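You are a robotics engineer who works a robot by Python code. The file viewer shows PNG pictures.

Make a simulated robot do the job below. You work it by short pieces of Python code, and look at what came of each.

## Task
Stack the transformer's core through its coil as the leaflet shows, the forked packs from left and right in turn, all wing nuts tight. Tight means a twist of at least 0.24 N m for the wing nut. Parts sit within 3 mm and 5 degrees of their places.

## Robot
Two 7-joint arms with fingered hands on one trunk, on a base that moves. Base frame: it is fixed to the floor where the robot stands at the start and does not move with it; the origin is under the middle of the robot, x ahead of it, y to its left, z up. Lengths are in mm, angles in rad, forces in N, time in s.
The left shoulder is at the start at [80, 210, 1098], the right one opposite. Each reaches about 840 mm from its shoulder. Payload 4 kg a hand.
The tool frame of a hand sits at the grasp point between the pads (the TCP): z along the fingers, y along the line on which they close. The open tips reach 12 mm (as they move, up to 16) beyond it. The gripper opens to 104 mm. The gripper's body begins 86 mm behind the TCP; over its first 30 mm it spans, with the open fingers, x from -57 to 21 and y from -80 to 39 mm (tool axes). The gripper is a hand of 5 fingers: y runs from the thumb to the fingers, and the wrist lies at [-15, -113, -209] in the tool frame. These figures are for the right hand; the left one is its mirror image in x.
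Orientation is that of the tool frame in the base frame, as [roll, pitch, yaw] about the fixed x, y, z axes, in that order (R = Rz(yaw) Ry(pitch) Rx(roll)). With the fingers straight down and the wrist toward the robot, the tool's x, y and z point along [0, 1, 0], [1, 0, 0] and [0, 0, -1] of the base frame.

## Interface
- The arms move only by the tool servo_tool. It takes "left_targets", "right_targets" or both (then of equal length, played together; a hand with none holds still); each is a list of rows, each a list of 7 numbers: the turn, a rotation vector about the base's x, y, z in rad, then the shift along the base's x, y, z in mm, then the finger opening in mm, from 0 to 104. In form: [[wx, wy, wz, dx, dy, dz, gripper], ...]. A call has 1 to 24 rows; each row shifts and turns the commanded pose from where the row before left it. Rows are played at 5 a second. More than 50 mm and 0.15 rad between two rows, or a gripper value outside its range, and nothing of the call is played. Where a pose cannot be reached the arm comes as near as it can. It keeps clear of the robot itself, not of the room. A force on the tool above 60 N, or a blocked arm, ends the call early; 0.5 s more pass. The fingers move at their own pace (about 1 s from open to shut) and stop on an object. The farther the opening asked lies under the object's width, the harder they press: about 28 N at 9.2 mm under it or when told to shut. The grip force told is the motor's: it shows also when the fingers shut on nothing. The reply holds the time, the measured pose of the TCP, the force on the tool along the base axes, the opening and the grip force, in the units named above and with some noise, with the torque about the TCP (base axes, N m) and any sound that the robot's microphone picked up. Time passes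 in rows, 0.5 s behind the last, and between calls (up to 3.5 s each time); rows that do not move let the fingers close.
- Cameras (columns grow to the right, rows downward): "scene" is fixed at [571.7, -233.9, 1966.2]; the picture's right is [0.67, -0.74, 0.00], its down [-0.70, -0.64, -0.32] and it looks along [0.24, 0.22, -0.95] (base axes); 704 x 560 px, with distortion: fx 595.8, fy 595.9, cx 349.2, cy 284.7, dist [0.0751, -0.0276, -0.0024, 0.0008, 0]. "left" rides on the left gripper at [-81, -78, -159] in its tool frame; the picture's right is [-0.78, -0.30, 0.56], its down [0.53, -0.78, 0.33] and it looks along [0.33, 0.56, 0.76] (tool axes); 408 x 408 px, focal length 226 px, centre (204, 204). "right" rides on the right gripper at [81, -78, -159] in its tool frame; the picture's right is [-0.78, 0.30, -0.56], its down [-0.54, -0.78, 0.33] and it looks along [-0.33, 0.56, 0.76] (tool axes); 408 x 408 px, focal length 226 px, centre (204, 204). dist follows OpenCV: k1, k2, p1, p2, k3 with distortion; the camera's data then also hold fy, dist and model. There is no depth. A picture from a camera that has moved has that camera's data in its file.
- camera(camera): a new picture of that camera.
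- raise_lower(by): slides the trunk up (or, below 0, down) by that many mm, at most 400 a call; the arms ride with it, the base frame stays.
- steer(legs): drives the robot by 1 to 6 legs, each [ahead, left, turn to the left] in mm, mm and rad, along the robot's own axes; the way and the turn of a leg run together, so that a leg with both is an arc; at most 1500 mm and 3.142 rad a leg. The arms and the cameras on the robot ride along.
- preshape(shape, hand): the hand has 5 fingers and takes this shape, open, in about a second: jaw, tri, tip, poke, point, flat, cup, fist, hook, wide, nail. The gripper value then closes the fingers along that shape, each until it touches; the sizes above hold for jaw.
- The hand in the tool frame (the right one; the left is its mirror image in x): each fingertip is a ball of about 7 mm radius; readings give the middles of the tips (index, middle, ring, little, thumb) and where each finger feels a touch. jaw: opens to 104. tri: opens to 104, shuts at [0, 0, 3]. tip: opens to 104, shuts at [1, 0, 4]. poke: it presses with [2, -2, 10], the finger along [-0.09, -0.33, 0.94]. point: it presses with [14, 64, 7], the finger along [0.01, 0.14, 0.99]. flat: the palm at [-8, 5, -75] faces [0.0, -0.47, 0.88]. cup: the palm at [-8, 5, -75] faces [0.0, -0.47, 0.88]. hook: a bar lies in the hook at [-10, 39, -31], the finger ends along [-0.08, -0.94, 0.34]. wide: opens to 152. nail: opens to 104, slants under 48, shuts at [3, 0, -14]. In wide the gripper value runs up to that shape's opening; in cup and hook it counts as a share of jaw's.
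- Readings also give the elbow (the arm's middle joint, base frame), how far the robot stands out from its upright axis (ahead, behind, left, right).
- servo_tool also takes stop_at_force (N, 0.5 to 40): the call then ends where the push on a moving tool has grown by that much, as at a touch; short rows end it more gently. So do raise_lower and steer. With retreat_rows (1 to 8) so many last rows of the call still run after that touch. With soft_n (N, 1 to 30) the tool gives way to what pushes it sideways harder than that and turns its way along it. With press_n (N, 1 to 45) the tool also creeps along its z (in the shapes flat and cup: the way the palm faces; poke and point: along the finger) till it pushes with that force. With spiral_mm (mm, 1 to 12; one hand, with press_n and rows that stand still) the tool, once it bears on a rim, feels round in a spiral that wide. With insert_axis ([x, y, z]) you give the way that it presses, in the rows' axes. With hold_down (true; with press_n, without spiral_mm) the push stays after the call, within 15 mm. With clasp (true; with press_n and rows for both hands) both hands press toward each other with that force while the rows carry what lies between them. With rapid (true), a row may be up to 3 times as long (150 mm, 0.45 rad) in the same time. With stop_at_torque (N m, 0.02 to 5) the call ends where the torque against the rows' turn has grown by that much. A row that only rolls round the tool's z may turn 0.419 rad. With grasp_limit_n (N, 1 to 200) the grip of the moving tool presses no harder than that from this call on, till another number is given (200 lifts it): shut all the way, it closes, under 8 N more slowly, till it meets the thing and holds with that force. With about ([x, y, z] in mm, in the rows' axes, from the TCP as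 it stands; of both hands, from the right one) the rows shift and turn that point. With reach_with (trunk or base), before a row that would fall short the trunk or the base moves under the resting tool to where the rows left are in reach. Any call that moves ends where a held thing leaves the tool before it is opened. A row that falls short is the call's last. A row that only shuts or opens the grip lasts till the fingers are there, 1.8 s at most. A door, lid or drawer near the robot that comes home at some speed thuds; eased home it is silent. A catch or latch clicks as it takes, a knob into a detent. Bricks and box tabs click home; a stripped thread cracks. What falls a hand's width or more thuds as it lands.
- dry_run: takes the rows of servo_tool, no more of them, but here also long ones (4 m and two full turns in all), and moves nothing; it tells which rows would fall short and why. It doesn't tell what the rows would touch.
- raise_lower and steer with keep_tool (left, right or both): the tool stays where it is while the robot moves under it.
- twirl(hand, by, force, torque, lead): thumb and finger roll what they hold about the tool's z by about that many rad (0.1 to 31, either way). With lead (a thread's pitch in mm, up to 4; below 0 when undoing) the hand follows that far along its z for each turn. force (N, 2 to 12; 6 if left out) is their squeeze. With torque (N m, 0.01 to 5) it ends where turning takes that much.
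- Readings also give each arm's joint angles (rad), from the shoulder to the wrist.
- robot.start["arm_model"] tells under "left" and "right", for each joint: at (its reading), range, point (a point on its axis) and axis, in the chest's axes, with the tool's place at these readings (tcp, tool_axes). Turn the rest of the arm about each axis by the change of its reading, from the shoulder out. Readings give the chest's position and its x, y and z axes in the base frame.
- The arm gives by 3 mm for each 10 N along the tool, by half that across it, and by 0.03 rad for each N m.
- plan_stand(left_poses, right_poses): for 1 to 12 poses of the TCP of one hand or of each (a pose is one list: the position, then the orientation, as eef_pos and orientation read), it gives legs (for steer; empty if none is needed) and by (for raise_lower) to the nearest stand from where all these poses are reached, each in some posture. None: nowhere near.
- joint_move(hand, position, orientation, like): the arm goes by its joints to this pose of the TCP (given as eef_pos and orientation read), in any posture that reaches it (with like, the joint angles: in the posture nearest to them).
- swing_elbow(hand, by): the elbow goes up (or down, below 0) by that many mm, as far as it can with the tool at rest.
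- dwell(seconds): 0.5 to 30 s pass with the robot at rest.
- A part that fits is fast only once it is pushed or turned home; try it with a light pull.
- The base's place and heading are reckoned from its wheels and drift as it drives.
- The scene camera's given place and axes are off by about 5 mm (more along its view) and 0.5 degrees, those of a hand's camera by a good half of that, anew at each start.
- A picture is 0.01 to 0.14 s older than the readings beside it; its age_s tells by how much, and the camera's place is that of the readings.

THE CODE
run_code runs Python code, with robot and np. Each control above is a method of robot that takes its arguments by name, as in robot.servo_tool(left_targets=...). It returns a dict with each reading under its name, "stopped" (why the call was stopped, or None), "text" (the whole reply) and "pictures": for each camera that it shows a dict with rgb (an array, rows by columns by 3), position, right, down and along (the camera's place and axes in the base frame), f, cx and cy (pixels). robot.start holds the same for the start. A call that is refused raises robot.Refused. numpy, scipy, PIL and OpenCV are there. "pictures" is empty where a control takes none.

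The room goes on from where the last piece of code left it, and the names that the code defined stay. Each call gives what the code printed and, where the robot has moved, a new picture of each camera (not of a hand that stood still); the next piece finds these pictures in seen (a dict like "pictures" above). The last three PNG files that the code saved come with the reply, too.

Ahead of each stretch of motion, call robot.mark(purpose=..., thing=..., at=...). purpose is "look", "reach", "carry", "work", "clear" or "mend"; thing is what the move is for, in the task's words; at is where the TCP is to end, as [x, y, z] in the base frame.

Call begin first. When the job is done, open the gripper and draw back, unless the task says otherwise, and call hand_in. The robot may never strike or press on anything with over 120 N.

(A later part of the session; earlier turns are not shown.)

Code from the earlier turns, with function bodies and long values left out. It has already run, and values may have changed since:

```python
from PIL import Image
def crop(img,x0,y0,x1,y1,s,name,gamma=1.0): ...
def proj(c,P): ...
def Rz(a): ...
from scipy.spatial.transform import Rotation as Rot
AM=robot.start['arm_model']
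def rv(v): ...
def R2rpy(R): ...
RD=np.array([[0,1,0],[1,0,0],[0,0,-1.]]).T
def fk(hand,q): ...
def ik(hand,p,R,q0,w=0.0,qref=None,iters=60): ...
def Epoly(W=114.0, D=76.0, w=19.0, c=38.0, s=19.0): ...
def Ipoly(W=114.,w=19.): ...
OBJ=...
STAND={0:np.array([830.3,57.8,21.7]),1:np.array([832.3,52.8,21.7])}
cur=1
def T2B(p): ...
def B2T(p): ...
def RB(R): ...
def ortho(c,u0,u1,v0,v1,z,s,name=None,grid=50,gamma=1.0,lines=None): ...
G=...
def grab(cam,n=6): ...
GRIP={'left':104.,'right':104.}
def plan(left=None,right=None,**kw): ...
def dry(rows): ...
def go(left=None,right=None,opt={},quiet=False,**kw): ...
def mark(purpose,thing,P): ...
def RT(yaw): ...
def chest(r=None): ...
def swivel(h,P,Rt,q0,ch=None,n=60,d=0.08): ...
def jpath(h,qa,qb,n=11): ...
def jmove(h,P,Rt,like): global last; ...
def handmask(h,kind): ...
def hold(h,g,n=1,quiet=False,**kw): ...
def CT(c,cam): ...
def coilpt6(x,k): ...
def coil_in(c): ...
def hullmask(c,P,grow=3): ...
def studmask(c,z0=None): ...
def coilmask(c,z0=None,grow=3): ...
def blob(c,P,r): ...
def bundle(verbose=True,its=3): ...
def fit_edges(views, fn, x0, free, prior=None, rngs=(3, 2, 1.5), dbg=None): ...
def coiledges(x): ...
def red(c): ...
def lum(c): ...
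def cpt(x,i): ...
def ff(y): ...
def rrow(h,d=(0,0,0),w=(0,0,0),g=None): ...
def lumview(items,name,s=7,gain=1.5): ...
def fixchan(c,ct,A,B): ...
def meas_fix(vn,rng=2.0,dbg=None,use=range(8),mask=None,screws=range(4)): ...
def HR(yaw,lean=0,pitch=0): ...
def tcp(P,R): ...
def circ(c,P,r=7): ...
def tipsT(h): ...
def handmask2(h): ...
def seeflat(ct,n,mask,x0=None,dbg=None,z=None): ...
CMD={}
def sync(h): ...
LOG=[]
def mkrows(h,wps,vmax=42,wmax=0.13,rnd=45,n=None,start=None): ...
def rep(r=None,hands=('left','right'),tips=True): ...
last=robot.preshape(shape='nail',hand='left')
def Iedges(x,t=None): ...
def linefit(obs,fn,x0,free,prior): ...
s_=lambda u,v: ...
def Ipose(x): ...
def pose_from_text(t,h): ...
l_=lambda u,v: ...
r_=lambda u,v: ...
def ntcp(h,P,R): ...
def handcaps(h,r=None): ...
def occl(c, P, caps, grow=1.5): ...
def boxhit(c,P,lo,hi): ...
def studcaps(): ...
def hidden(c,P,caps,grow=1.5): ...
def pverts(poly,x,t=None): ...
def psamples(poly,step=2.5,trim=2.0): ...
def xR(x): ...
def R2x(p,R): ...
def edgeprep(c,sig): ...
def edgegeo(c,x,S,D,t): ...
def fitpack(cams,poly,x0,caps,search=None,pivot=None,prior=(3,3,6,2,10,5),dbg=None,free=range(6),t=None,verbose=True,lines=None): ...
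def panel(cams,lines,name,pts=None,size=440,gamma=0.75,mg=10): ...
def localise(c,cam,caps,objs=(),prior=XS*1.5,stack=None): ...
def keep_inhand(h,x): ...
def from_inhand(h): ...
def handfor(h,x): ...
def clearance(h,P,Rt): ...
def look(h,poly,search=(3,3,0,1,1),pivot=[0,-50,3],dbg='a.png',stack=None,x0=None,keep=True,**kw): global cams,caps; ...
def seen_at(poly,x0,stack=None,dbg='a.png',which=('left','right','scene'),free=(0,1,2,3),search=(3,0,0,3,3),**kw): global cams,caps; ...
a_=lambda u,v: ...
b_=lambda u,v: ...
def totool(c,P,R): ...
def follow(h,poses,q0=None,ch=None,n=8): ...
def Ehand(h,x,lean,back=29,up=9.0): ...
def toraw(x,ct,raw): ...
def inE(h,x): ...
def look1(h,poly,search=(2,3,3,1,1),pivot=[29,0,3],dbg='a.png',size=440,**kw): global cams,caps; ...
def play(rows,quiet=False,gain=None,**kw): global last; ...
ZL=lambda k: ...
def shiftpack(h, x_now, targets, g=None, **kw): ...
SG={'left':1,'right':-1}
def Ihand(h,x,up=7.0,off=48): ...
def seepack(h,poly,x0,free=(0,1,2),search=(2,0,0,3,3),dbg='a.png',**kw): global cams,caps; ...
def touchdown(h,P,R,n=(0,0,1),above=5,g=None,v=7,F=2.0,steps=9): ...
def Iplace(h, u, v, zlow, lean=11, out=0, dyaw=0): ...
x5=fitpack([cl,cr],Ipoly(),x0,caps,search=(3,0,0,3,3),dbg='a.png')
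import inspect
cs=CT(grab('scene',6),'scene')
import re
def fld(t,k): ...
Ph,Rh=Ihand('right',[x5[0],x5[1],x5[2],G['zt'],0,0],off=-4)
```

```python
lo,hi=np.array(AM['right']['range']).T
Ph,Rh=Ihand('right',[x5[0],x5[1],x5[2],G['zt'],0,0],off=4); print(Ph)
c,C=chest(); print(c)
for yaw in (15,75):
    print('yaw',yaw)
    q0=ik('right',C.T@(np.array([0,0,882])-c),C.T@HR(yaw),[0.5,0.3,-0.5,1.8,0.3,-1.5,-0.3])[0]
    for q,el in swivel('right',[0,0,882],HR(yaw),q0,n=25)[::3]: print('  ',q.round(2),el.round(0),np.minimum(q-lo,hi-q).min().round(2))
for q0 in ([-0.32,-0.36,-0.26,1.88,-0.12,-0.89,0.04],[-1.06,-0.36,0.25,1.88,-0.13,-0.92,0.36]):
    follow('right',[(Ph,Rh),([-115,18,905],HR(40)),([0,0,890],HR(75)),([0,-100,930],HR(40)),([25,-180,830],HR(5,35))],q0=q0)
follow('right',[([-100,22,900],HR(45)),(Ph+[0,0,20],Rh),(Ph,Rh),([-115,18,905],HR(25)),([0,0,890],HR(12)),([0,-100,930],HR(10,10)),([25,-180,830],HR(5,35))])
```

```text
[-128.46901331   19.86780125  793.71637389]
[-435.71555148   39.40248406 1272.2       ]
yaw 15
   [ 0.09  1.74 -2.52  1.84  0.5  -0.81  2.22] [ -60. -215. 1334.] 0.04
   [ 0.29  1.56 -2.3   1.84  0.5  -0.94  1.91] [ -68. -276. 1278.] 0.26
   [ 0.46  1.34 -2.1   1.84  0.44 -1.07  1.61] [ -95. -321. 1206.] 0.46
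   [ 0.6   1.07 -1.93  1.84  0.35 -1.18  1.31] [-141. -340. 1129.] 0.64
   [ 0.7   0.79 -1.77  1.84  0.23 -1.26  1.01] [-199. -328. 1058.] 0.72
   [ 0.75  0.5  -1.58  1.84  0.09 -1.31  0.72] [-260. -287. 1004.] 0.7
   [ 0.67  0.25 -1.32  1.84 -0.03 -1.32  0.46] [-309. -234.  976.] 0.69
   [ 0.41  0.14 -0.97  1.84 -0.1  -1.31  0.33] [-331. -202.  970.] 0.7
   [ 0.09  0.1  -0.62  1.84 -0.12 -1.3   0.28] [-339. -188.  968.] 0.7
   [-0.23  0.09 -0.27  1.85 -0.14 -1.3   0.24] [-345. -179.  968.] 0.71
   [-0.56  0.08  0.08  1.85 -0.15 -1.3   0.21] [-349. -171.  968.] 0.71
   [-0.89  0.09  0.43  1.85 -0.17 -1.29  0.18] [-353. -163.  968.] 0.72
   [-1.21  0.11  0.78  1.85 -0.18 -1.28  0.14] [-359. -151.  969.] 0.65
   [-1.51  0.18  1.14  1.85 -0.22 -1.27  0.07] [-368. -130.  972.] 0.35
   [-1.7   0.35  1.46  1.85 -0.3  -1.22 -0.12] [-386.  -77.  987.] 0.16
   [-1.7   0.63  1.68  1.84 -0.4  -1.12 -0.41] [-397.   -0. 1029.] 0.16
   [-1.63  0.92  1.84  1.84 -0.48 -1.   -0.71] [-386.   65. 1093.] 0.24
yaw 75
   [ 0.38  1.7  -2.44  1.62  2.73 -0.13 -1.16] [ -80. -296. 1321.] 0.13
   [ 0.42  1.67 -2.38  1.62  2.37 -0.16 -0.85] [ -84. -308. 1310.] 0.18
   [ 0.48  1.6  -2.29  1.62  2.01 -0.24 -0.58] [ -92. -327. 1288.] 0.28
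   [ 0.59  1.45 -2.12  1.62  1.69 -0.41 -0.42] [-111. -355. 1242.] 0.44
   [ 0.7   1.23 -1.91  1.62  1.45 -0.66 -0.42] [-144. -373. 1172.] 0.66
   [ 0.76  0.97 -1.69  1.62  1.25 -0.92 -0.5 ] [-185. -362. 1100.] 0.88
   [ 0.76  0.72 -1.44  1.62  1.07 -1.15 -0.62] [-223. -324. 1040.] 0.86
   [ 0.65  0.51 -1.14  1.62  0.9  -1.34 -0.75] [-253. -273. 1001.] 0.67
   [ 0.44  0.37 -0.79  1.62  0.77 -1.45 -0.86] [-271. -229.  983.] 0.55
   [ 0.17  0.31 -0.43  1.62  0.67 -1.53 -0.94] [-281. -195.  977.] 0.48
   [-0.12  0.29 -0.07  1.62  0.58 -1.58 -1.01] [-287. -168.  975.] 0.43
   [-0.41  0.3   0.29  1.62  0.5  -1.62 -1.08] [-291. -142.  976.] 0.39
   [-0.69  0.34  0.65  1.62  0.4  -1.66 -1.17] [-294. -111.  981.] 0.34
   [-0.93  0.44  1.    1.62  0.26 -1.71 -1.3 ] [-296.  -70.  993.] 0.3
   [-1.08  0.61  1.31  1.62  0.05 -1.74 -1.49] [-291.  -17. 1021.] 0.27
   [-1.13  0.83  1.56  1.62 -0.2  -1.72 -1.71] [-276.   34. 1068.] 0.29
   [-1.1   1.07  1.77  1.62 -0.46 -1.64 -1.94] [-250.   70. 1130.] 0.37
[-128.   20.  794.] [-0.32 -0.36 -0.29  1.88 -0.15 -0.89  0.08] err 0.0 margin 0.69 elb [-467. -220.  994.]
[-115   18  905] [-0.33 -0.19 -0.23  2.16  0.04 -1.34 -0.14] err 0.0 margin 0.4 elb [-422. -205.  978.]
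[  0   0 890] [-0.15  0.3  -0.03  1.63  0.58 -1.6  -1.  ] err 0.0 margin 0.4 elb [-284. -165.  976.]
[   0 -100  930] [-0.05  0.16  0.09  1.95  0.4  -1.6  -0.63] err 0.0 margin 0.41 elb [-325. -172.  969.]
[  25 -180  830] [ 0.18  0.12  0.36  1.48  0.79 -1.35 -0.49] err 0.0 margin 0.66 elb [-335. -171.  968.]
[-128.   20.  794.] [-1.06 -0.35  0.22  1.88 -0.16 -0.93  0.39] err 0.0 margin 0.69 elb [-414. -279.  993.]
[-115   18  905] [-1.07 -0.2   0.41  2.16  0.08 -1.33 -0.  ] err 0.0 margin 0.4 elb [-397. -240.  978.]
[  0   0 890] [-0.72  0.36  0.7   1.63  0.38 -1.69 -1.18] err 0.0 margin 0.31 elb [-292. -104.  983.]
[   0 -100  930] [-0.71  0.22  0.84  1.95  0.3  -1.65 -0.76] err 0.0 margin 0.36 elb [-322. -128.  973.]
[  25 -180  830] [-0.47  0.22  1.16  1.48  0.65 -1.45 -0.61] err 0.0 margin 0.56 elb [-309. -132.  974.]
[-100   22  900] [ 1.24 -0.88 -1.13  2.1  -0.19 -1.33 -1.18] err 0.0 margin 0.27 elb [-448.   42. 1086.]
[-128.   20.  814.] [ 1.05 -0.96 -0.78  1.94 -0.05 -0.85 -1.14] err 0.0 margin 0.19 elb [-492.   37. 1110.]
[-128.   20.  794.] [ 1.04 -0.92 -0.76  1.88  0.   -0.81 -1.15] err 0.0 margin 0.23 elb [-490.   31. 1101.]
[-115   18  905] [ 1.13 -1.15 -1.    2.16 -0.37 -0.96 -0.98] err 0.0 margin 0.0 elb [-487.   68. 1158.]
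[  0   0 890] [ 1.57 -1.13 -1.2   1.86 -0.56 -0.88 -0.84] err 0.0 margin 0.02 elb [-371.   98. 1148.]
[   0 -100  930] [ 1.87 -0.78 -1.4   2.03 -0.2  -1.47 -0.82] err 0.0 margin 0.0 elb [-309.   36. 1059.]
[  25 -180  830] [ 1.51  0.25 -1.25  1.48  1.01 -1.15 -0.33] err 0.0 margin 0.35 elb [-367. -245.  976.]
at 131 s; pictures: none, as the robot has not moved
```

```python
def jcheck(h,P,R,like,n=11):
    c,C=chest(); q1=ik(h,C.T@(np.array(P)-c),C.T@R,like)[0]; q0=np.array(last[h+'_joint angles']); print('end',q1.round(2))
    for t in np.linspace(0,1,n):
        pc,Rc_,pts,axs=fk(h,q0+(q1-q0)*t); p=C@pc+c; Rt=C@Rc_
        print(round(t,1),p.round(0),np.degrees(Rot.from_matrix(Rt@RD.T).as_euler('xyz')).round(0),clearance(h,p,Rt),(C@pts[3]+c).round(0))
    return q1
for like in ([0.2,-0.3,-0.6,2.0,-0.05,-1.1,-0.2],[-0.2,-0.25,-0.3,2.0,-0.05,-1.1,-0.05]):
    q1=jcheck('right',Ph+[0,0,60],Rh,like)
    follow('right',[(Ph+[0,0,60],Rh),(Ph,Rh),([-115,18,905],HR(40)),([0,0,890],HR(75)),([0,-100,930],HR(40)),([25,-180,830],HR(5,35))],q0=q1)
```

```text
end [ 0.16 -0.42 -0.65  2.06 -0.17 -1.07 -0.14]
0.0 [-49.   4. 917.] [-11.  -0.  66.] {'coil': (36.4, 4), 'stud': (35.7, 4)} [-386.   14. 1038.]
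0.1 [-71.  12. 902.] [-7.  1. 63.] {'coil': (32.6, 4), 'stud': (16.5, 4)} [-409.    3. 1034.]
0.2 [-90.  16. 888.] [-5.  3. 59.] {'coil': (32.3, 8), 'stud': (12.7, 4)} [-431.  -11. 1030.]
0.3 [-107.   18.  875.] [-3.  5. 55.] {'coil': (32.1, 11), 'stud': (11.7, 8)} [-449.  -27. 1027.]
0.4 [-121.   17.  865.] [-2.  6. 52.] {'coil': (38.1, 11), 'stud': (16.4, 11)} [-465.  -46. 1023.]
0.5 [-130.   16.  857.] [-2.  7. 48.] {'coil': (41.8, 19), 'stud': (22.5, 12)} [-477.  -65. 1019.]
0.6 [-136.   14.  851.] [-2.  7. 44.] {'coil': (41.4, 19), 'stud': (27.2, 12)} [-486.  -86. 1015.]
0.7 [-139.   13.  848.] [-2.  6. 41.] {'coil': (42.1, 19), 'stud': (29.7, 9)} [-491. -107. 1012.]
0.8 [-138.   13.  847.] [-1.  5. 37.] {'coil': (43.0, 19), 'stud': (29.6, 9)} [-494. -128. 1008.]
0.9 [-134.   15.  849.] [-1.  3. 34.] {'coil': (44.1, 19), 'stud': (28.0, 9)} [-493. -148. 1005.]
1.0 [-128.   20.  854.] [ 0. -0. 31.] {'coil': (46.2, 19), 'stud': (23.9, 5)} [-489. -166. 1001.]
[-128.   20.  854.] [ 0.16 -0.42 -0.65  2.06 -0.17 -1.07 -0.14] err 0.0 margin 0.51 elb [-489. -166. 1001.]
[-128.   20.  794.] [ 0.15 -0.44 -0.58  1.88 -0.13 -0.86 -0.18] err 0.0 margin 0.69 elb [-496. -165. 1005.]
[-115   18  905] [ 0.14 -0.24 -0.63  2.16  0.01 -1.34 -0.26] err 0.0 margin 0.4 elb [-439. -176.  981.]
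[  0   0 890] [ 0.23  0.33 -0.51  1.63  0.69 -1.53 -0.91] err 0.0 margin 0.47 elb [-275. -203.  979.]
[   0 -100  930] [ 0.38  0.17 -0.38  1.95  0.45 -1.57 -0.56] err 0.0 margin 0.44 elb [-325. -194.  969.]
[  25 -180  830] [ 0.61  0.11 -0.12  1.48  0.83 -1.31 -0.46] err 0.0 margin 0.69 elb [-343. -184.  968.]
end [-0.24 -0.33 -0.38  2.06 -0.16 -1.1   0.05]
0.0 [-49.   4. 917.] [-11.  -0.  66.] {'coil': (36.4, 4), 'stud': (35.7, 4)} [-386.   14. 1038.]
0.1 [-81.  14. 896.] [-6.  2. 63.] {'coil': (34.0, 8), 'stud': (13.4, 4)} [-416.   -1. 1033.]
0.2 [-108.   17.  877.] [-3.  5. 60.] {'coil': (34.1, 11), 'stud': (14.2, 8)} [-442.  -21. 1028.]
0.3 [-131.   15.  861.] [-1.  8. 56.] {'coil': (44.1, 19), 'stud': (21.9, 12)} [-463.  -44. 1023.]
0.4 [-147.   10.  849.] [-0. 10. 52.] {'coil': (43.8, 19), 'stud': (27.3, 19)} [-479.  -69. 1018.]
0.5 [-157.    4.  840.] [-1. 11. 48.] {'coil': (46.8, 19), 'stud': (31.6, 19)} [-488.  -96. 1013.]
0.6 [-160.   -1.  835.] [-1. 11. 44.] {'coil': (48.6, 19), 'stud': (36.2, 19)} [-493. -123. 1009.]
0.7 [-157.   -3.  833.] [-2. 10. 40.] {'coil': (47.9, 19), 'stud': (31.4, 19)} [-492. -149. 1004.]
0.8 [-150.   -1.  836.] [-2.  7. 37.] {'coil': (45.5, 19), 'stud': (28.5, 19)} [-486. -173. 1000.]
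0.9 [-140.    7.  843.] [-2.  4. 34.] {'coil': (43.9, 19), 'stud': (30.3, 19)} [-476. -194.  995.]
1.0 [-128.   20.  854.] [ 0. -0. 31.] {'coil': (46.2, 19), 'stud': (23.9, 5)} [-463. -211.  991.]
[-128.   20.  854.] [-0.24 -0.33 -0.38  2.06 -0.16 -1.1   0.05] err 0.0 margin 0.51 elb [-463. -211.  991.]
[-128.   20.  794.] [-0.24 -0.37 -0.34  1.88 -0.15 -0.88  0.04] err 0.0 margin 0.69 elb [-472. -212.  996.]
[-115   18  905] [-0.26 -0.19 -0.3   2.16  0.04 -1.34 -0.16] err 0.0 margin 0.4 elb [-424. -200.  978.]
[  0   0 890] [-0.09  0.3  -0.11  1.63  0.6  -1.59 -0.99] err 0.0 margin 0.41 elb [-283. -171.  976.]
[   0 -100  930] [ 0.03  0.16  0.01  1.95  0.41 -1.59 -0.61] err 0.0 margin 0.41 elb [-325. -175.  969.]
[  25 -180  830] [ 0.25  0.11  0.27  1.48  0.8  -1.34 -0.49] err 0.0 margin 0.66 elb [-337. -173.  968.]
at 131 s; pictures: none, as the robot has not moved
```

```python
Pj=np.array([-134,18,895.]); q1=jcheck('right',Pj,Rh,[0.3,-0.35,-0.75,2.15,-0.15,-1.25,-0.2],n=6)
mark('mend','straight pack',Ph)
jmove('right',Pj,Rh,q1); sync('right')
go(right=[(Ph+[0,0,22],Rh,28)],vmax=25)
x5n=seepack('right',Ipoly(),[x5[0],x5[1],x5[2],G['zt'],0,0])
```

```text
end [ 0.27 -0.42 -0.78  2.18 -0.21 -1.22 -0.16]
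0.0 [-49.   4. 917.] [-11.  -0.  66.] {'coil': (36.4, 4), 'stud': (35.7, 4)} [-386.   14. 1038.]
0.2 [-89.  13. 897.] [-5.  3. 59.] {'coil': (38.3, 8), 'stud': (18.2, 4)} [-427.   -9. 1030.]
0.4 [-117.   13.  884.] [-3.  6. 52.] {'coil': (44.7, 11), 'stud': (24.9, 8)} [-459.  -41. 1023.]
0.6 [-134.   11.  879.] [-2.  6. 44.] {'coil': (55.0, 11), 'stud': (35.6, 8)} [-480.  -78. 1015.]
0.8 [-138.   11.  882.] [-2.  4. 37.] {'coil': (61.9, 11), 'stud': (41.4, 5)} [-489. -117. 1008.]
1.0 [-134.   18.  895.] [ 0. -0. 31.] {'coil': (67.5, 11), 'stud': (45.4, 5)} [-488. -154. 1002.]
right T [-134.4   17.7  895.9] rpy [-0.2  0.3 30.7] F [ 0.2 -0.5  0.1] M [-0.02  0.01  0.  ] w 0.2 gf 18.7 q [ 0.27 -0.43 -0.76  2.18 -0.19 -1.21 -0.18] elb [-490. -148. 1001.]
    tips [4.5, 3.0, -14.1] [2.9, -6.1, -14.9] mean F 
  t 133.7 chest z 1271.6 []
  track err right [ 1.9  0.4 -0.8] [ 0.2  -0.12  0.41]
right T [-126.6   20.3  814.9] rpy [ 0.1 -0.2 31.4] F [ 0.7 -0.5  0.2] M [0.02 0.   0.03] w 27.8 gf 0.1 q [ 0.24 -0.46 -0.62  1.94 -0.1  -0.92 -0.26] elb [-502. -146. 1005.]
    tips [3.2, 20.6, -13.6] [3.0, -21.7, -15.8] mean F 
  t 135.3 chest z 1271.6 []
fit [-127.5    17.84   31.04  801.22    0.      0.  ] n [61] rms 0.11 sd [0.1 0.2 0.2]
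  diff [ 0.6 -0.4  0.   0.   0.   0. ]
at 135 s; pictures: scene, right, a.png
```

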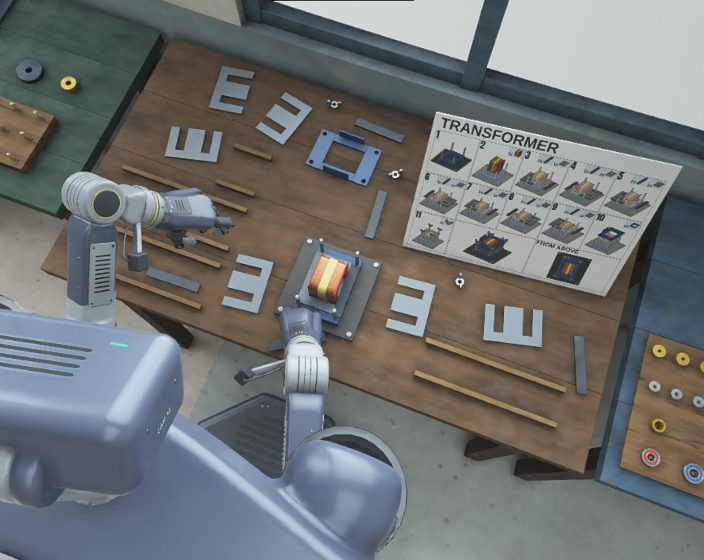

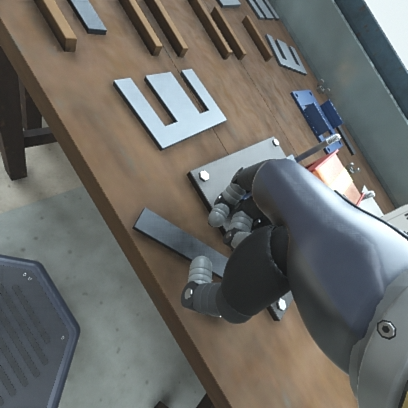

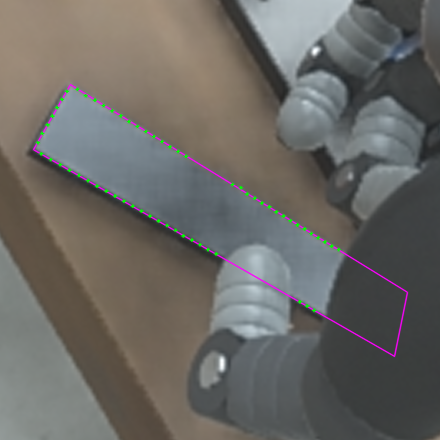

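```python
Ph,Rh=Ihand('right',x5n,off=3)
touchdown('right',Ph,Rh)
print(last['right_touch'] if 'right_touch' in last else None, inE('right',x5n))
```

```text
right T [-127.9   19.7  793. ] rpy [ 0.2 -0.4 31.4] F [-0.9  0.6  2.5] M [-0.   -0.09  0.05] w 28.7 gf 0.0 q [ 0.23 -0.47 -0.58  1.87 -0.07 -0.84 -0.29] elb [-504. -148. 1010.]
    tips [2.4, 20.9, -14.6] [1.5, -22.0, -15.0] mean F [-1.05  0.52  1.67]
  t 139.2 chest z 1272.8 ['right_touch: [[-2.7, 42.5, -14.2], -, -, -, -]']
[[-2.7, 42.5, -14.2], None, None, None, None] [[21.4, 4.3, 6.5], [-21.5, 3.1, 6.6]]
at 139 s; pictures: scene, right
```

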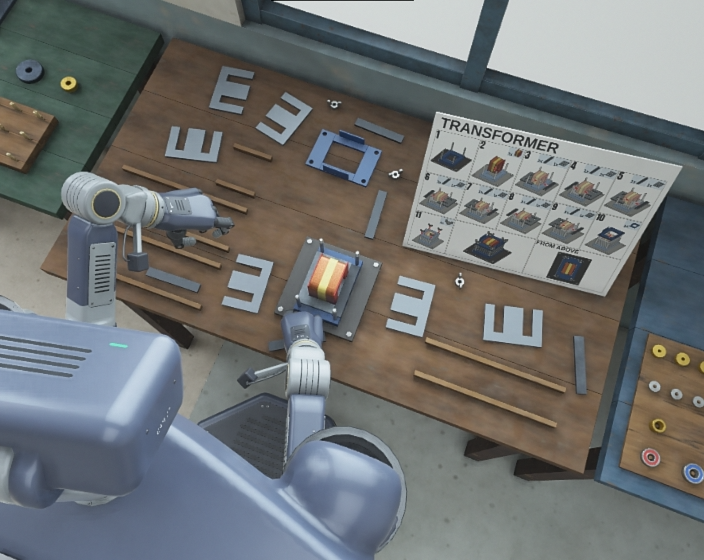

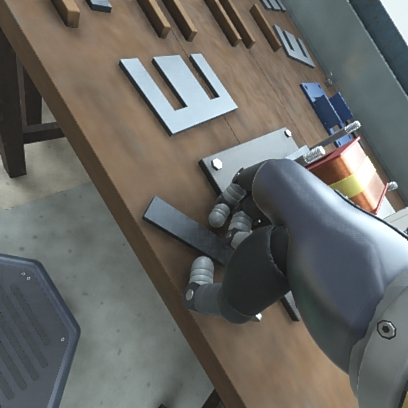

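```python
hold('right',0,n=1,press_n=3,grasp_limit_n=6)
keep_inhand('right',x5n)
mark('carry','straight pack',[0,0,882])
P0,R0_=CMD['right']
go(right=[(P0+[0,0,24],R0_,0)],vmax=9,opt=dict(grasp_limit_n=12))
if not last['stopped']:
    x=look1('right',Ipoly(),search=(3,3,3,1,1),pivot=[0,0,3])
```

```text
right T [-126.8   17.2  792.1] rpy [ 0.2 -0.3 31.3] F [0.9 0.5 0.9] M [ 0.05 -0.01 -0.02] w 17.4 gf 6.1 q [ 0.23 -0.46 -0.58  1.87 -0.07 -0.84 -0.29] elb [-504. -148. 1010.]
    tips [2.6, 13.6, -14.1] [1.6, -19.4, -15.5] mean F 
  t 140.1 chest z 1272.7 ['right_touch: [[5.2, 12.9, -10.1], -, -, -, [1.7, -14.6, -10.8]]']
  track err right [-1.1  1.1 -0.9] [-0.06  0.1   0.  ]
right T [-127.9   18.3  815.2] rpy [ 0.2 -0.1 31.3] F [ 0.1 -1.1 -0.7] M [-0.01  0.02 -0.04] w 13.5 gf 12.1 q [ 0.23 -0.46 -0.6   1.94 -0.09 -0.92 -0.27] elb [-501. -150. 1008.]
    tips [4.4, 14.5, -13.4] [3.4, -15.6, -14.6] mean F 
  t 141.5 chest z 1272.7 ['right_touch: [[0.2, 8.2, -8.7], -, -, -, [-0.6, -10.0, -9.1]]']
fit [-127.93   18.46   30.39  824.24   -1.6     2.8 ] n [50] rms 0.09 sd [1.  0.5 1.3 1.6 2.3 1.5]
  was [-128.6   18.9   31.   824.3   -0.     0.1]
at 141 s; pictures: scene, right, a.png
```

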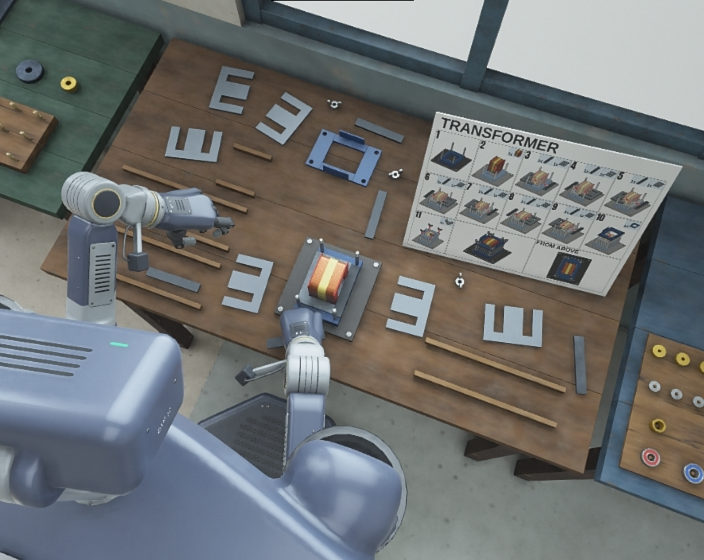

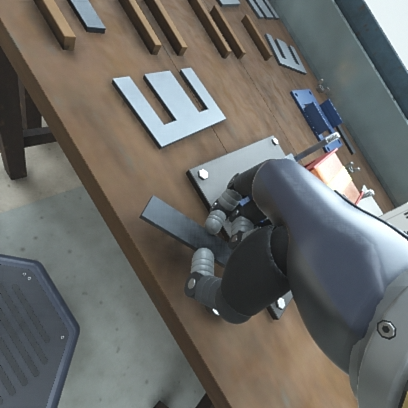

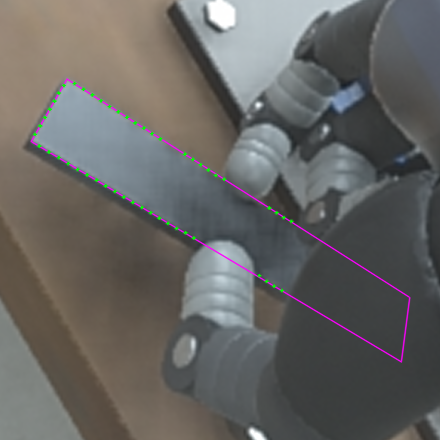

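```python
xt=np.array([0,0,75,889.,0,0]); Pt,Rt_=handfor('right',xt); P0,R0_=CMD['right']
go(right=[(P0+[4,0,72],R0_,0),(np.r_[-60,10,Pt[2]+26],HR(55),0),(Pt+[0,0,8],Rt_,0)],vmax=26,wmax=0.11,rnd=35)
if not last['stopped']:
    x=look('right',Ipoly(),search=(3,3,3,1,1),pivot=[0,0,3],stack=6)
```

```text
track err right [-1.   2.2 -0.3] [ 0.13 -0.1  -0.27]
right T [ -1.    2.6 887.7] rpy [ 1.7 -3.1 75.6] F [ 0.2 -0.7 -0.8] M [ 0.01 -0.02  0.  ] w 13.5 gf 12.1 q [ 0.32  0.33 -0.56  1.6   0.78 -1.51 -0.95] elb [-282. -206.  980.]
    tips [4.4, 14.5, -13.4] [3.4, -15.6, -14.6] mean F 
  t 144.2 chest z 1272.5 ['right_touch: [[0.6, 9.8, -9.1], -, -, -, [1.0, -10.3, -9.4]]']
 loc left [-1.27 -0.72  1.63 -0.08  0.08  0.09] [144, 233, 141, 17, 89, 15, 75, 39] 3 cost 19.1
 loc right [ 0.9  -0.42  1.24  0.06 -0.06 -0.03] [158, 233, 233, 98, 30, 35] 3 cost 15.3
fit [ -0.73   1.04  74.34 894.77  -1.08  -0.34] n [42, 42, 34] rms 0.34 sd [0.5 0.3 0.3 0.4 0.6 1. ]
  was [ -1.    2.1  74.7 896.7  -0.1  -0.2]
at 144 s; pictures: scene, right, a.png
```

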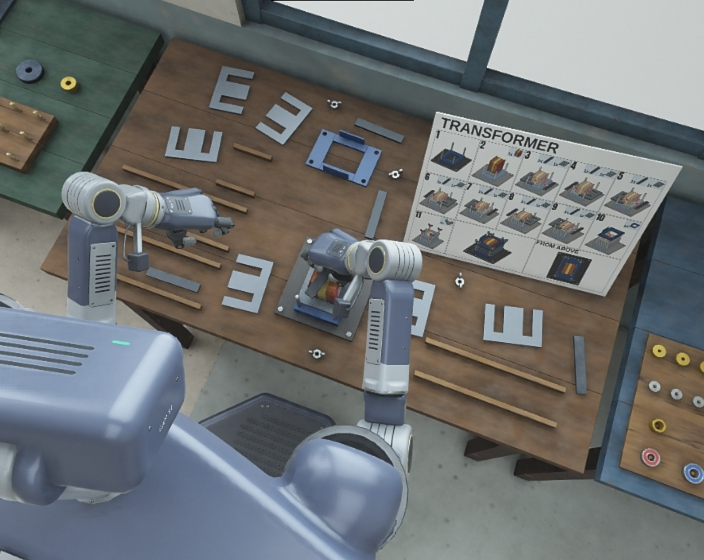

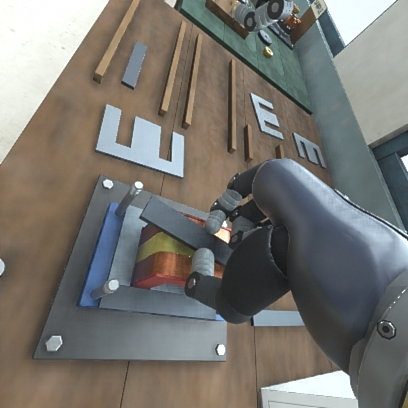

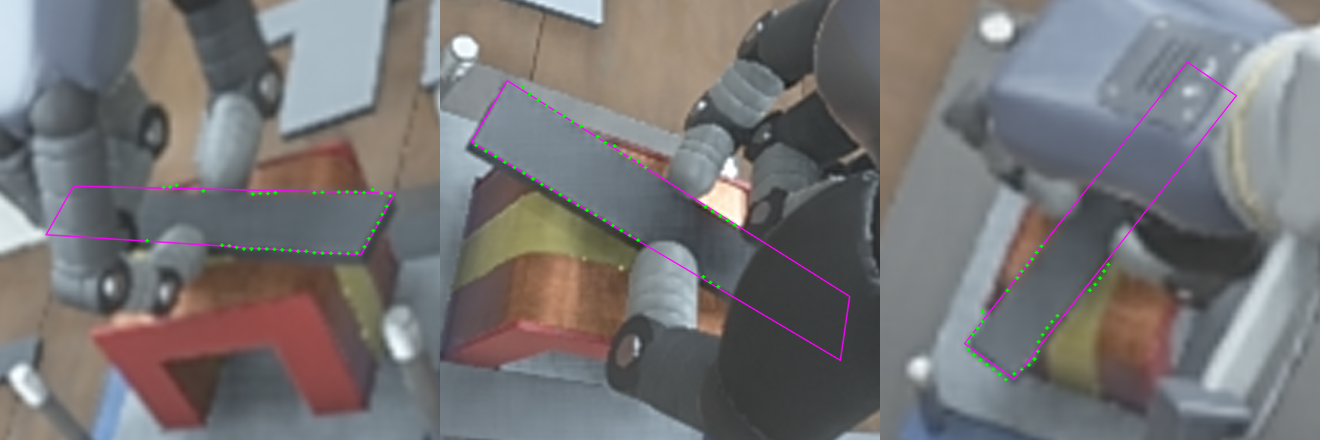

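```python
play({'right':[rrow('right',(0,0,-1.3))]*9},stop_at_force=2.0)
if last['stopped']:
    hold('right',28)
    last=robot.preshape(shape='wide',hand='left'); print(last['text']); GRIP['left']=152
    xr=seen_at(Ipoly(),[-0.7,1,74.3,888.5,0,0],stack=6,free=(0,1,2,3,4,5))
```

```text
right T [ -0.6   1.2 881.1] rpy [ 1.7 -3.  75.6] F [ 0.3 -0.9 -1.1] M [-0.    0.02  0.02] w 13.4 gf 12.3 q [ 0.32  0.32 -0.56  1.58  0.78 -1.49 -0.97] elb [-282. -205.  977.]
    tips [4.4, 14.5, -13.4] [3.4, -15.6, -14.6] mean F 
  t 146.0 chest z 1272.5 ['right_touch: [[0.6, 8.8, -8.9], -, -, -, [-0.2, -9.7, -8.8]]', "stopped in row 7 (right hand): the force on the tool changed by as much as was asked; the commanded pose now lies on the row's line, as far along as the tool got"]
  track err right [-0.  -0.1 -0.3] [ 0.  0. -0.]
right T [ -0.6   1.1 880.8] rpy [ 1.7 -3.  75.6] F [ 0.   0.1 -0.2] M [0.03 0.05 0.01] w 28.1 gf 0.1 q [ 0.32  0.32 -0.56  1.58  0.78 -1.49 -0.97] elb [-282. -205.  977.]
    tips [2.4, 21.5, -12.8] [2.4, -22.0, -14.8] mean F [0.14 0.07 0.19]
  t 147.5 chest z 1272.5 ['right_touch: [-, -, -, -, [-1.7, -24.1, -6.8]]']
clock: 148.4
left_eef_pos: [716.7, 244.6, 960.1]
left_orientation: [3.136, 0.004, 1.072]
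left_ft_force: [-0.2, 0.4, 0.3]
left_moment: [0.0, -0.02, 0.02]
left_gripper_width: 148.7
left_gripper_force: 0.1
left_shape: wide
left_fingertips: [[-5.4, 80.6, -13.0], [11.1, 79.6, -11.0], [28.0, 78.3, -13.7], [46.5, 70.6, -29.1], [0.9, -81.7, -13.1]]
left_joint angles: [0.653, 0.201, -0.442, 2.03, 0.674, -1.798, -0.785]
left_elbow: [421.3, 195.4, 974.2]
right_eef_pos: [833.8, 56.3, 880.8]
right_orientation: [3.09, -0.029, -3.013]
right_ft_force: [-0.8, 0.4, 0.3]
right_moment: [-0.01, 0.0, -0.01]
right_gripper_width: 28.1
right_gripper_force: 0.1
right_shape: nail
right_fingertips: [[2.4, 21.5, -12.8], [-9.5, -2.6, -48.2], [-24.7, -6.5, -55.7], [-36.4, -9.0, -62.2], [2.4, -22.0, -14.8]]
right_joint angles: [0.319, 0.323, -0.564, 1.583, 0.782, -1.492, -0.969]
right_elbow: [647.9, -238.8, 977.1]
trunk travel left (down, up): [-644.0, 196.0]
robot x, y, heading: [415.4, -68.7, 0.383]
stands out: [504.0, 270.0, 324.0, 302.0]
chest position: [416.6, -67.7, 1272.5]
chest axes: [[0.9274, 0.374, -0.002], [-0.374, 0.9274, -0.0002], [0.0018, 0.0009, 1.0]]
 loc left [-1.37 -0.7   1.41 -0.09  0.06  0.09] [31, 233, 143, 17, 89, 19, 77, 39] 3 cost 17.4
 loc right [-0.33 -0.41  0.73  0.08 -0.06 -0.03] [195, 233, 233, 97, 6, 35] 2 cost 12.9
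fit [  0.12   0.63  74.92 887.75   0.14   1.09] n [56, 60, 32] rms 0.29 sd [0.2 0.3 0.3 0.3 0.6 0.9]
at 148 s; pictures: scene, right, left, a.png
```

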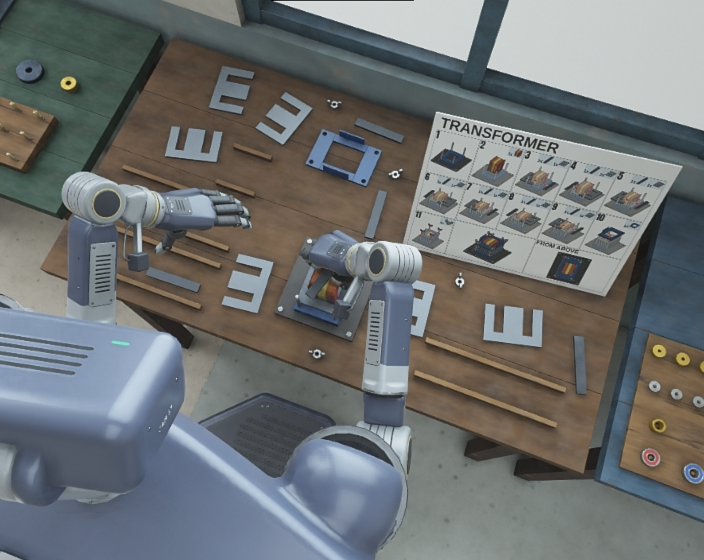

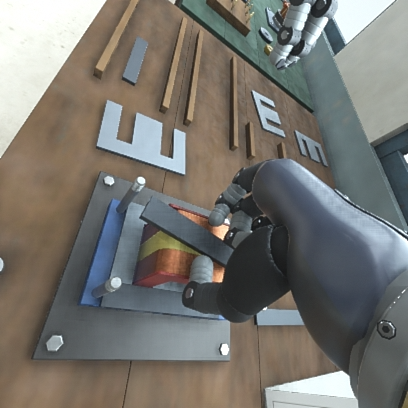

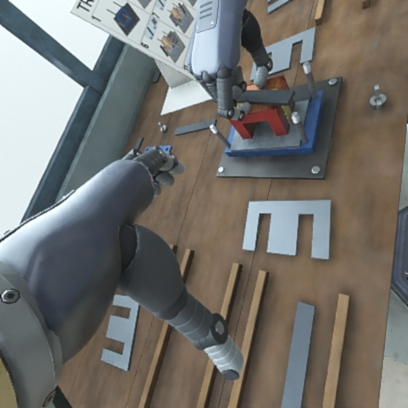

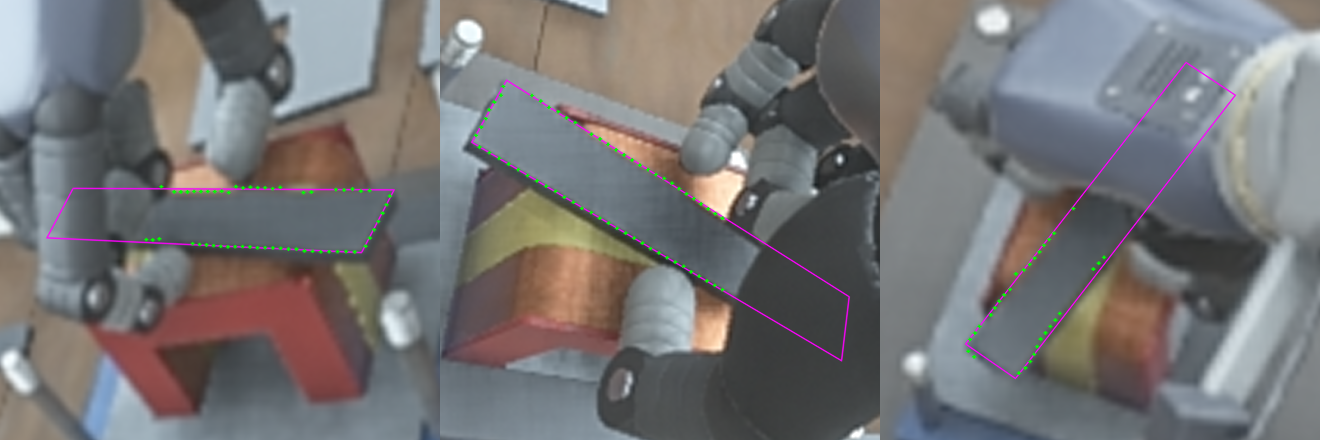

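```python
def Whand(h,x,lean=8,side=5.3,up=3.0,ti=(-5.5,64,0.),tt=(0.5,-64,0.)):
    # wide grip on both ends; x = pack pose whose local -y points ahead (yaw about 90)
    s=SG[h]; ti=np.array(ti,float)*[s,1,1]; tt=np.array(tt,float)*[s,1,1]; RI=xR(x)
    a=-RI[:,1] if RI[0,1]<0 else RI[:,1]; n=RI[:,2]; b=np.cross(n,a)   # a ahead, b left
    R=np.c_[a,b,n]@HR(0,-s*lean); d=R@(ti-tt); d/=np.linalg.norm(d); w=np.cross(d,a); R=rv(w/np.linalg.norm(w)*np.arcsin(np.linalg.norm(w)))@R
    return np.array([x[0],x[1],x[3]])+s*side*b+up*n-R@((ti+tt)/2),R
xr[4:]=0
Pw,Rw=Whand('left',xr); print(Pw,np.degrees(Rot.from_matrix(Rw@RD.T).as_euler('xyz')))
xf=np.array([*OBJ['Ef'],G['zt'],0,0]); Pe,Re=Ehand('right',xf,33); print(Pe)
P0,R0_=CMD['right']; sync('left'); PL,RL=CMD['left']
rows=plan(left=[(PL+[5,-25,0],RL,140),(Pw+[-5,70,60],HR(-25,-4),130),(Pw+[0,3,26],Rw,126)],
          right=[(P0+[0,0,30],R0_,30),([0,-90,925],HR(45,12),38),(Pe+[0,-6,60],Re,42),(Pe+[0,0,22],Re,42)],vmax=34)
def trace(rows):
    Z=Rz(-np.radians(STAND[cur][2])); out={}
    for h,r in rows.items():
        p,R=CMD[h]; out[h]=[]
        for x in r: p=p+Z@np.array(x[3:6]); R=rv(Z@np.array(x[:3]))@R; out[h].append((p,R))
    return out
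def capsat(h,P,Rt):
    r=dict(last); r[h+'_eef_pos']=T2B(P); r[h+'_orientation']=R2rpy(RB(Rt)); o=[]
    for (a,ra),(b,rb) in handcaps(h,r):
        for t in np.linspace(0,1,5): o.append(np.r_[a+(b-a)*t,ra+(rb-ra)*t])
    return np.array(o)
def handgap(rows):
    tr=trace(rows); n=len(next(iter(tr.values()))); g=[]
    for i in range(n):
        A,B=[capsat(h,*(tr[h][i] if h in tr else CMD[h])) for h in('left','right')]
        g.append((np.linalg.norm(A[:,None,:3]-B[None,:,:3],axis=2)-A[:,None,3]-B[None,:,3]).min())
    return np.round(g)
print(handgap(rows)); dry(rows)
```

```text
[  2.02639647   8.16876362 890.40450611] [ -7.99133881   0.37337539 -12.42499633]
[  22.66655265 -172.87380765  797.12700433]
[ 78.  69.  76.  86.  97. 108. 120. 131. 142. 153. 158. 156. 147. 143.]
14 rows; dry: every row is in reach
left fingertips at the last pose, as now bent (base frame): [[913.0, 76.0, 930.0], [910.0, 92.0, 925.0], [905.0, 109.0, 926.0], [894.0, 127.0, 939.0], [751.0, 56.0, 929.0]]
right fingertips at the last pose, as now bent (base frame): [[942.0, -91.0, 831.0], [932.0, -128.0, 855.0], [936.0, -145.0, 852.0], [940.0, -158.0, 852.0], [903.0, -112.0, 833.0]]
at 148 s; pictures: scene
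```

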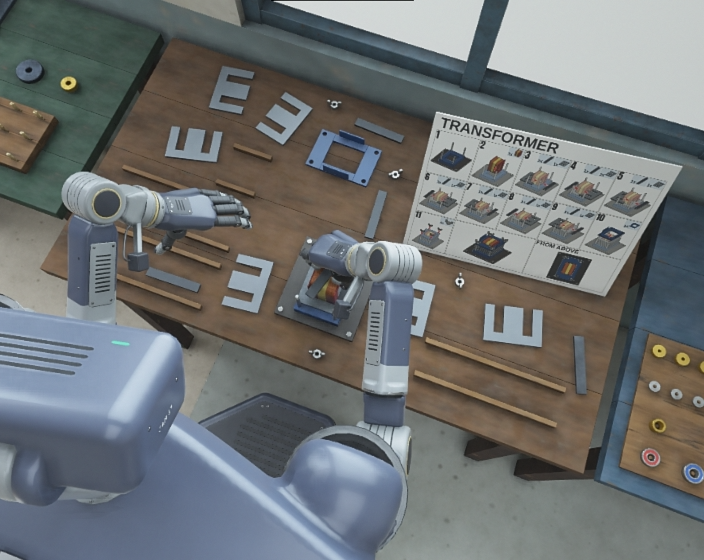

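```python
tr=trace(rows); print([np.round(p-P0,1).tolist() for p,R in tr['right'][:4]])
assert all(np.hypot(*(p-P0)[:2])<2 for p,R in tr['right'] if 0<(p-P0)[2]<14 and np.hypot(*(p-P0)[:2])<60)
mark('reach','straight pack',Pw)
play(rows,grasp_limit_n=30)
print(last['left_fingertips'])
xw=seepack('left',Ipoly(),xr,dbg='a.png'); xf2=seepack('right',Epoly(),xf,dbg='b.png')
```

```text
[[0.0, 0.0, 13.3], [0.1, -10.8, 31.5], [0.2, -31.5, 34.9], [0.4, -52.2, 38.0]]
  track err left [-0.   0.9 -1. ] [0.09 0.04 0.12]
  track err right [ 1.   0.7 -0.9] [ 0.25 -0.2   0.18]
left T [  2.   12.1 915.4] rpy [ -7.9   0.4 -12.3] F [ 0.7 -0.2  0. ] M [-0.   -0.03  0.02] w 126.5 gf 0.1 q [ 0.01  0.28 -0.71  1.79 -0.02 -1.38  0.56] elb [-288.  263.  976.]
    tips [-5.9, 69.2, -3.9] [-0.3, -70.3, -5.0] mean F 
right T [  23.6 -172.1  818.2] rpy [33.2 -0.2  5.1] F [-0.2  0.5 -0.6] M [ 0.03  0.01 -0.01] w 41.5 gf 0.2 q [ 0.63  0.09 -0.18  1.46  0.82 -1.26 -0.48] elb [-350. -178.  966.]
    tips [1.5, 27.9, -14.1] [2.7, -29.6, -14.9] mean F 
  t 152.4 chest z 1272.1 []
[[-5.9, 69.2, -3.9], [11.0, 69.5, -2.7], [26.9, 69.9, -6.9], [42.8, 66.8, -26.0], [-0.3, -70.3, -5.0]]
fit [  0.24   0.92  75.03 887.75   0.     0.  ] n [85] rms 0.35 sd [0.2 0.1 0.2]
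  diff [0.1 0.3 0.1 0.  0.  0. ]
fit [  26.92 -208.34   94.88  801.22    0.      0.  ] n [127] rms 0.33 sd [0.2 0.1 0.2]
  diff [ 1.8 -1.  -0.   0.   0.   0. ]
at 152 s; pictures: scene, right, left, a.png, b.png
```

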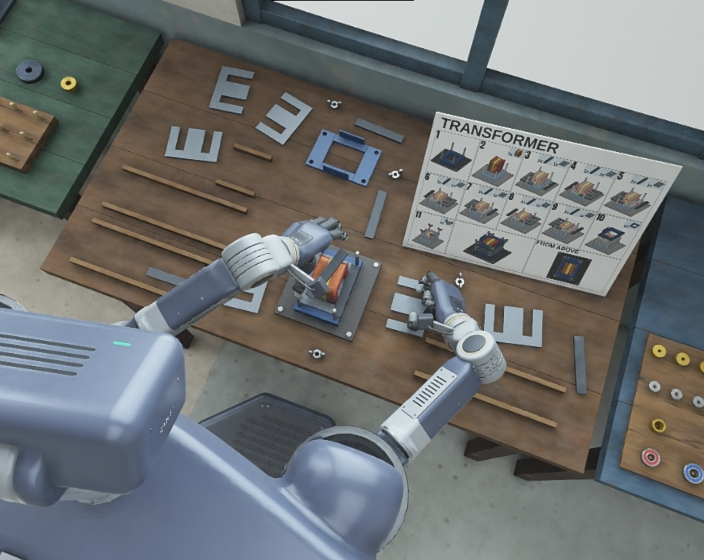

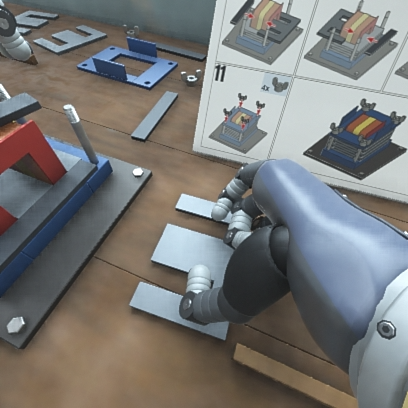

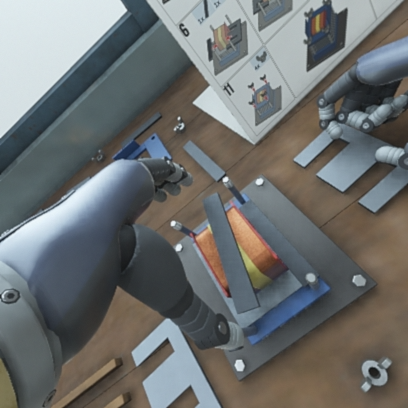

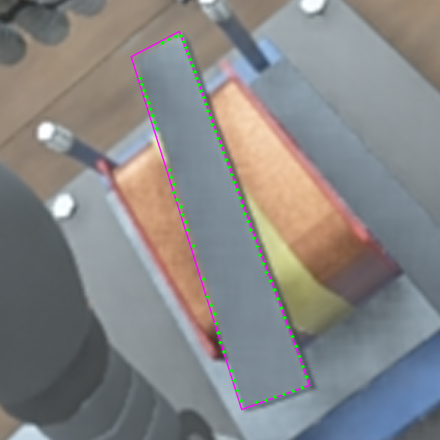

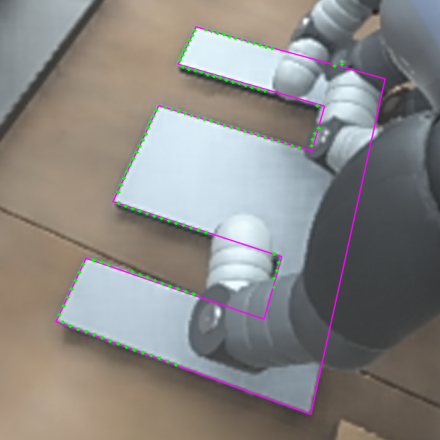

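```python
cl=grab('left',6); cr=grab('right',6); cs=grab('scene',6)
crop(cl['rgb'],110,130,290,370,4,'a.png',0.7); crop(cr['rgb'],0,0,140,180,5,'b.png',0.7); crop(cs['rgb'],270,200,370,320,8,'c.png',0.7)
c=CT(cl,'left'); print([proj(c,p).round(0) for p in tipsT('left')])
```

```text
[array([186., 179.]), array([174., 189.]), array([160., 196.]), array([136., 200.]), array([231., 335.])]
at 152 s; pictures: a.png, b.png, c.png
```

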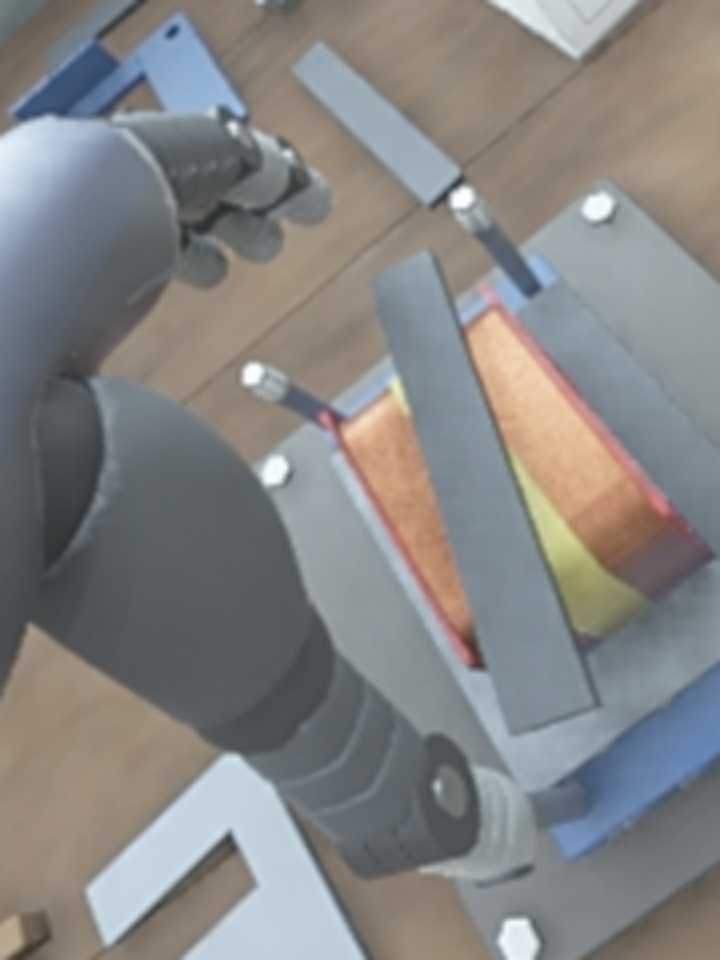

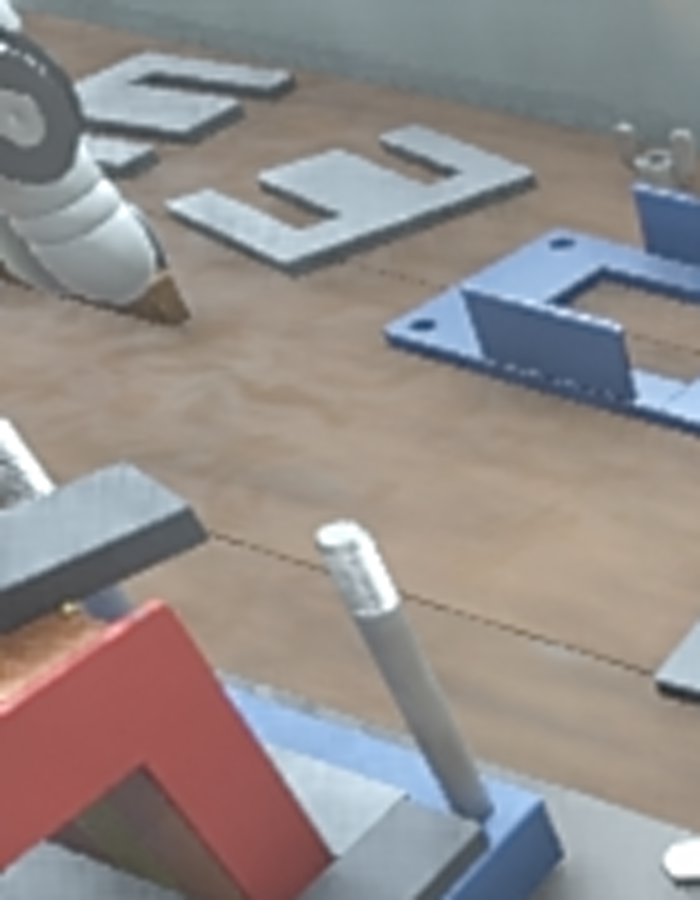

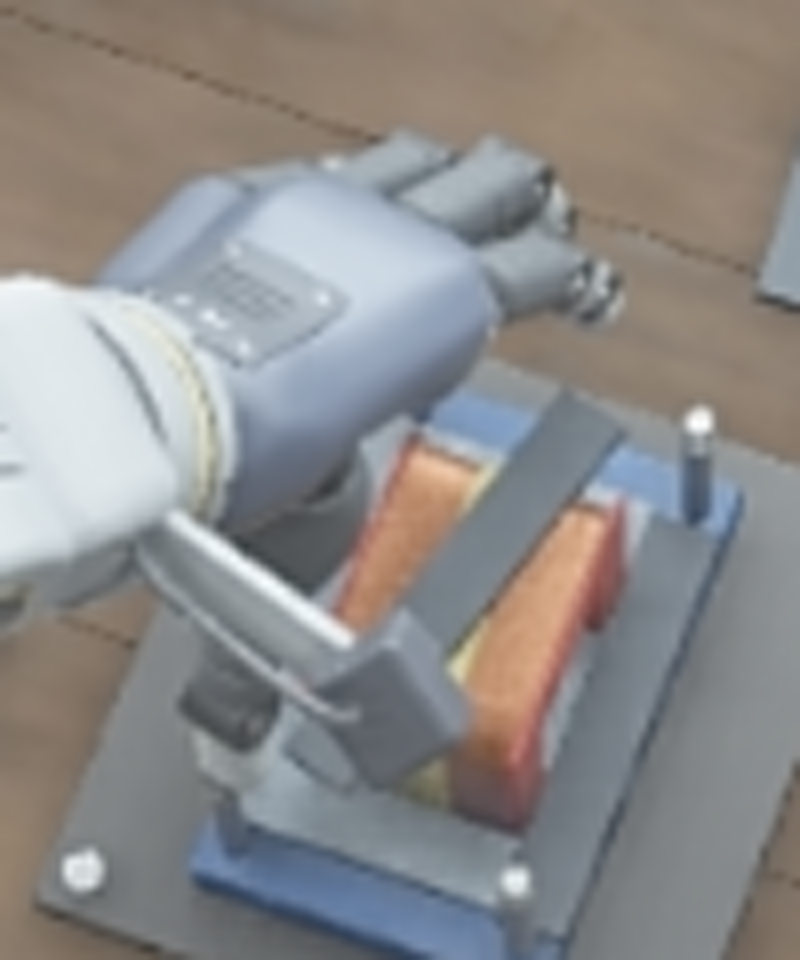

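```python
WT=dict(ti=(-5.8,64,0.2),tt=(-0.2,-64.5,-0.8))
Pw,Rw=Whand('left',xw,up=2.7,**WT)
go(left=[(Pw,Rw,122)],vmax=8,opt=dict(stop_at_force=4))
print(inE('left',xw))
if not last['stopped']:
    hold('left',106,n=2,grasp_limit_n=11)
    print(inE('left',xw),last['left_fingertips'])
```

```text
track err left [ 0.  -0.1 -0.5] [-0.04 -0.1   0.22]
left T [  2.5   8.7 889.2] rpy [ -8.   -0.2 -12.2] F [-0.6  0.2 -1. ] M [0.   0.   0.01] w 122.4 gf 0.1 q [ 0.01  0.23 -0.71  1.74 -0.05 -1.28  0.56] elb [-306.  264.  971.]
    tips [-6.1, 68.1, -3.1] [-0.2, -68.4, -4.1] mean F 
  t 154.3 chest z 1272.1 []
[[5.8, -68.4, 5.6], [5.2, 68.2, 5.3]]
  track err left [0.2 0.2 1.5] [-0.11  0.08  0.09]
left T [  2.7   9.  891. ] rpy [ -8.1  -0.1 -12.2] F [ 0.2 -0.1  0.3] M [-0.02 -0.    0.01] w 110.9 gf 11.6 q [ 0.01  0.23 -0.71  1.74 -0.05 -1.28  0.56] elb [-306.  264.  971.]
    tips [-6.0, 65.0, 0.2] [-0.3, -59.8, 0.3] mean F [-0.41  0.18  0.6 ]
  t 155.4 chest z 1272.1 ['left_touch: [[-5.4, 60.3, -2.6], -, -, -, [0.5, -53.9, -2.8]]']
[[5.6, -65.5, 4.0], [5.2, 59.4, 2.9]] [[-6.0, 65.0, 0.2], [10.9, 58.7, 2.5], [26.8, 57.9, 0.2], [42.3, 55.9, -18.8], [-0.3, -59.8, 0.3]]
at 155 s; pictures: scene, left
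```

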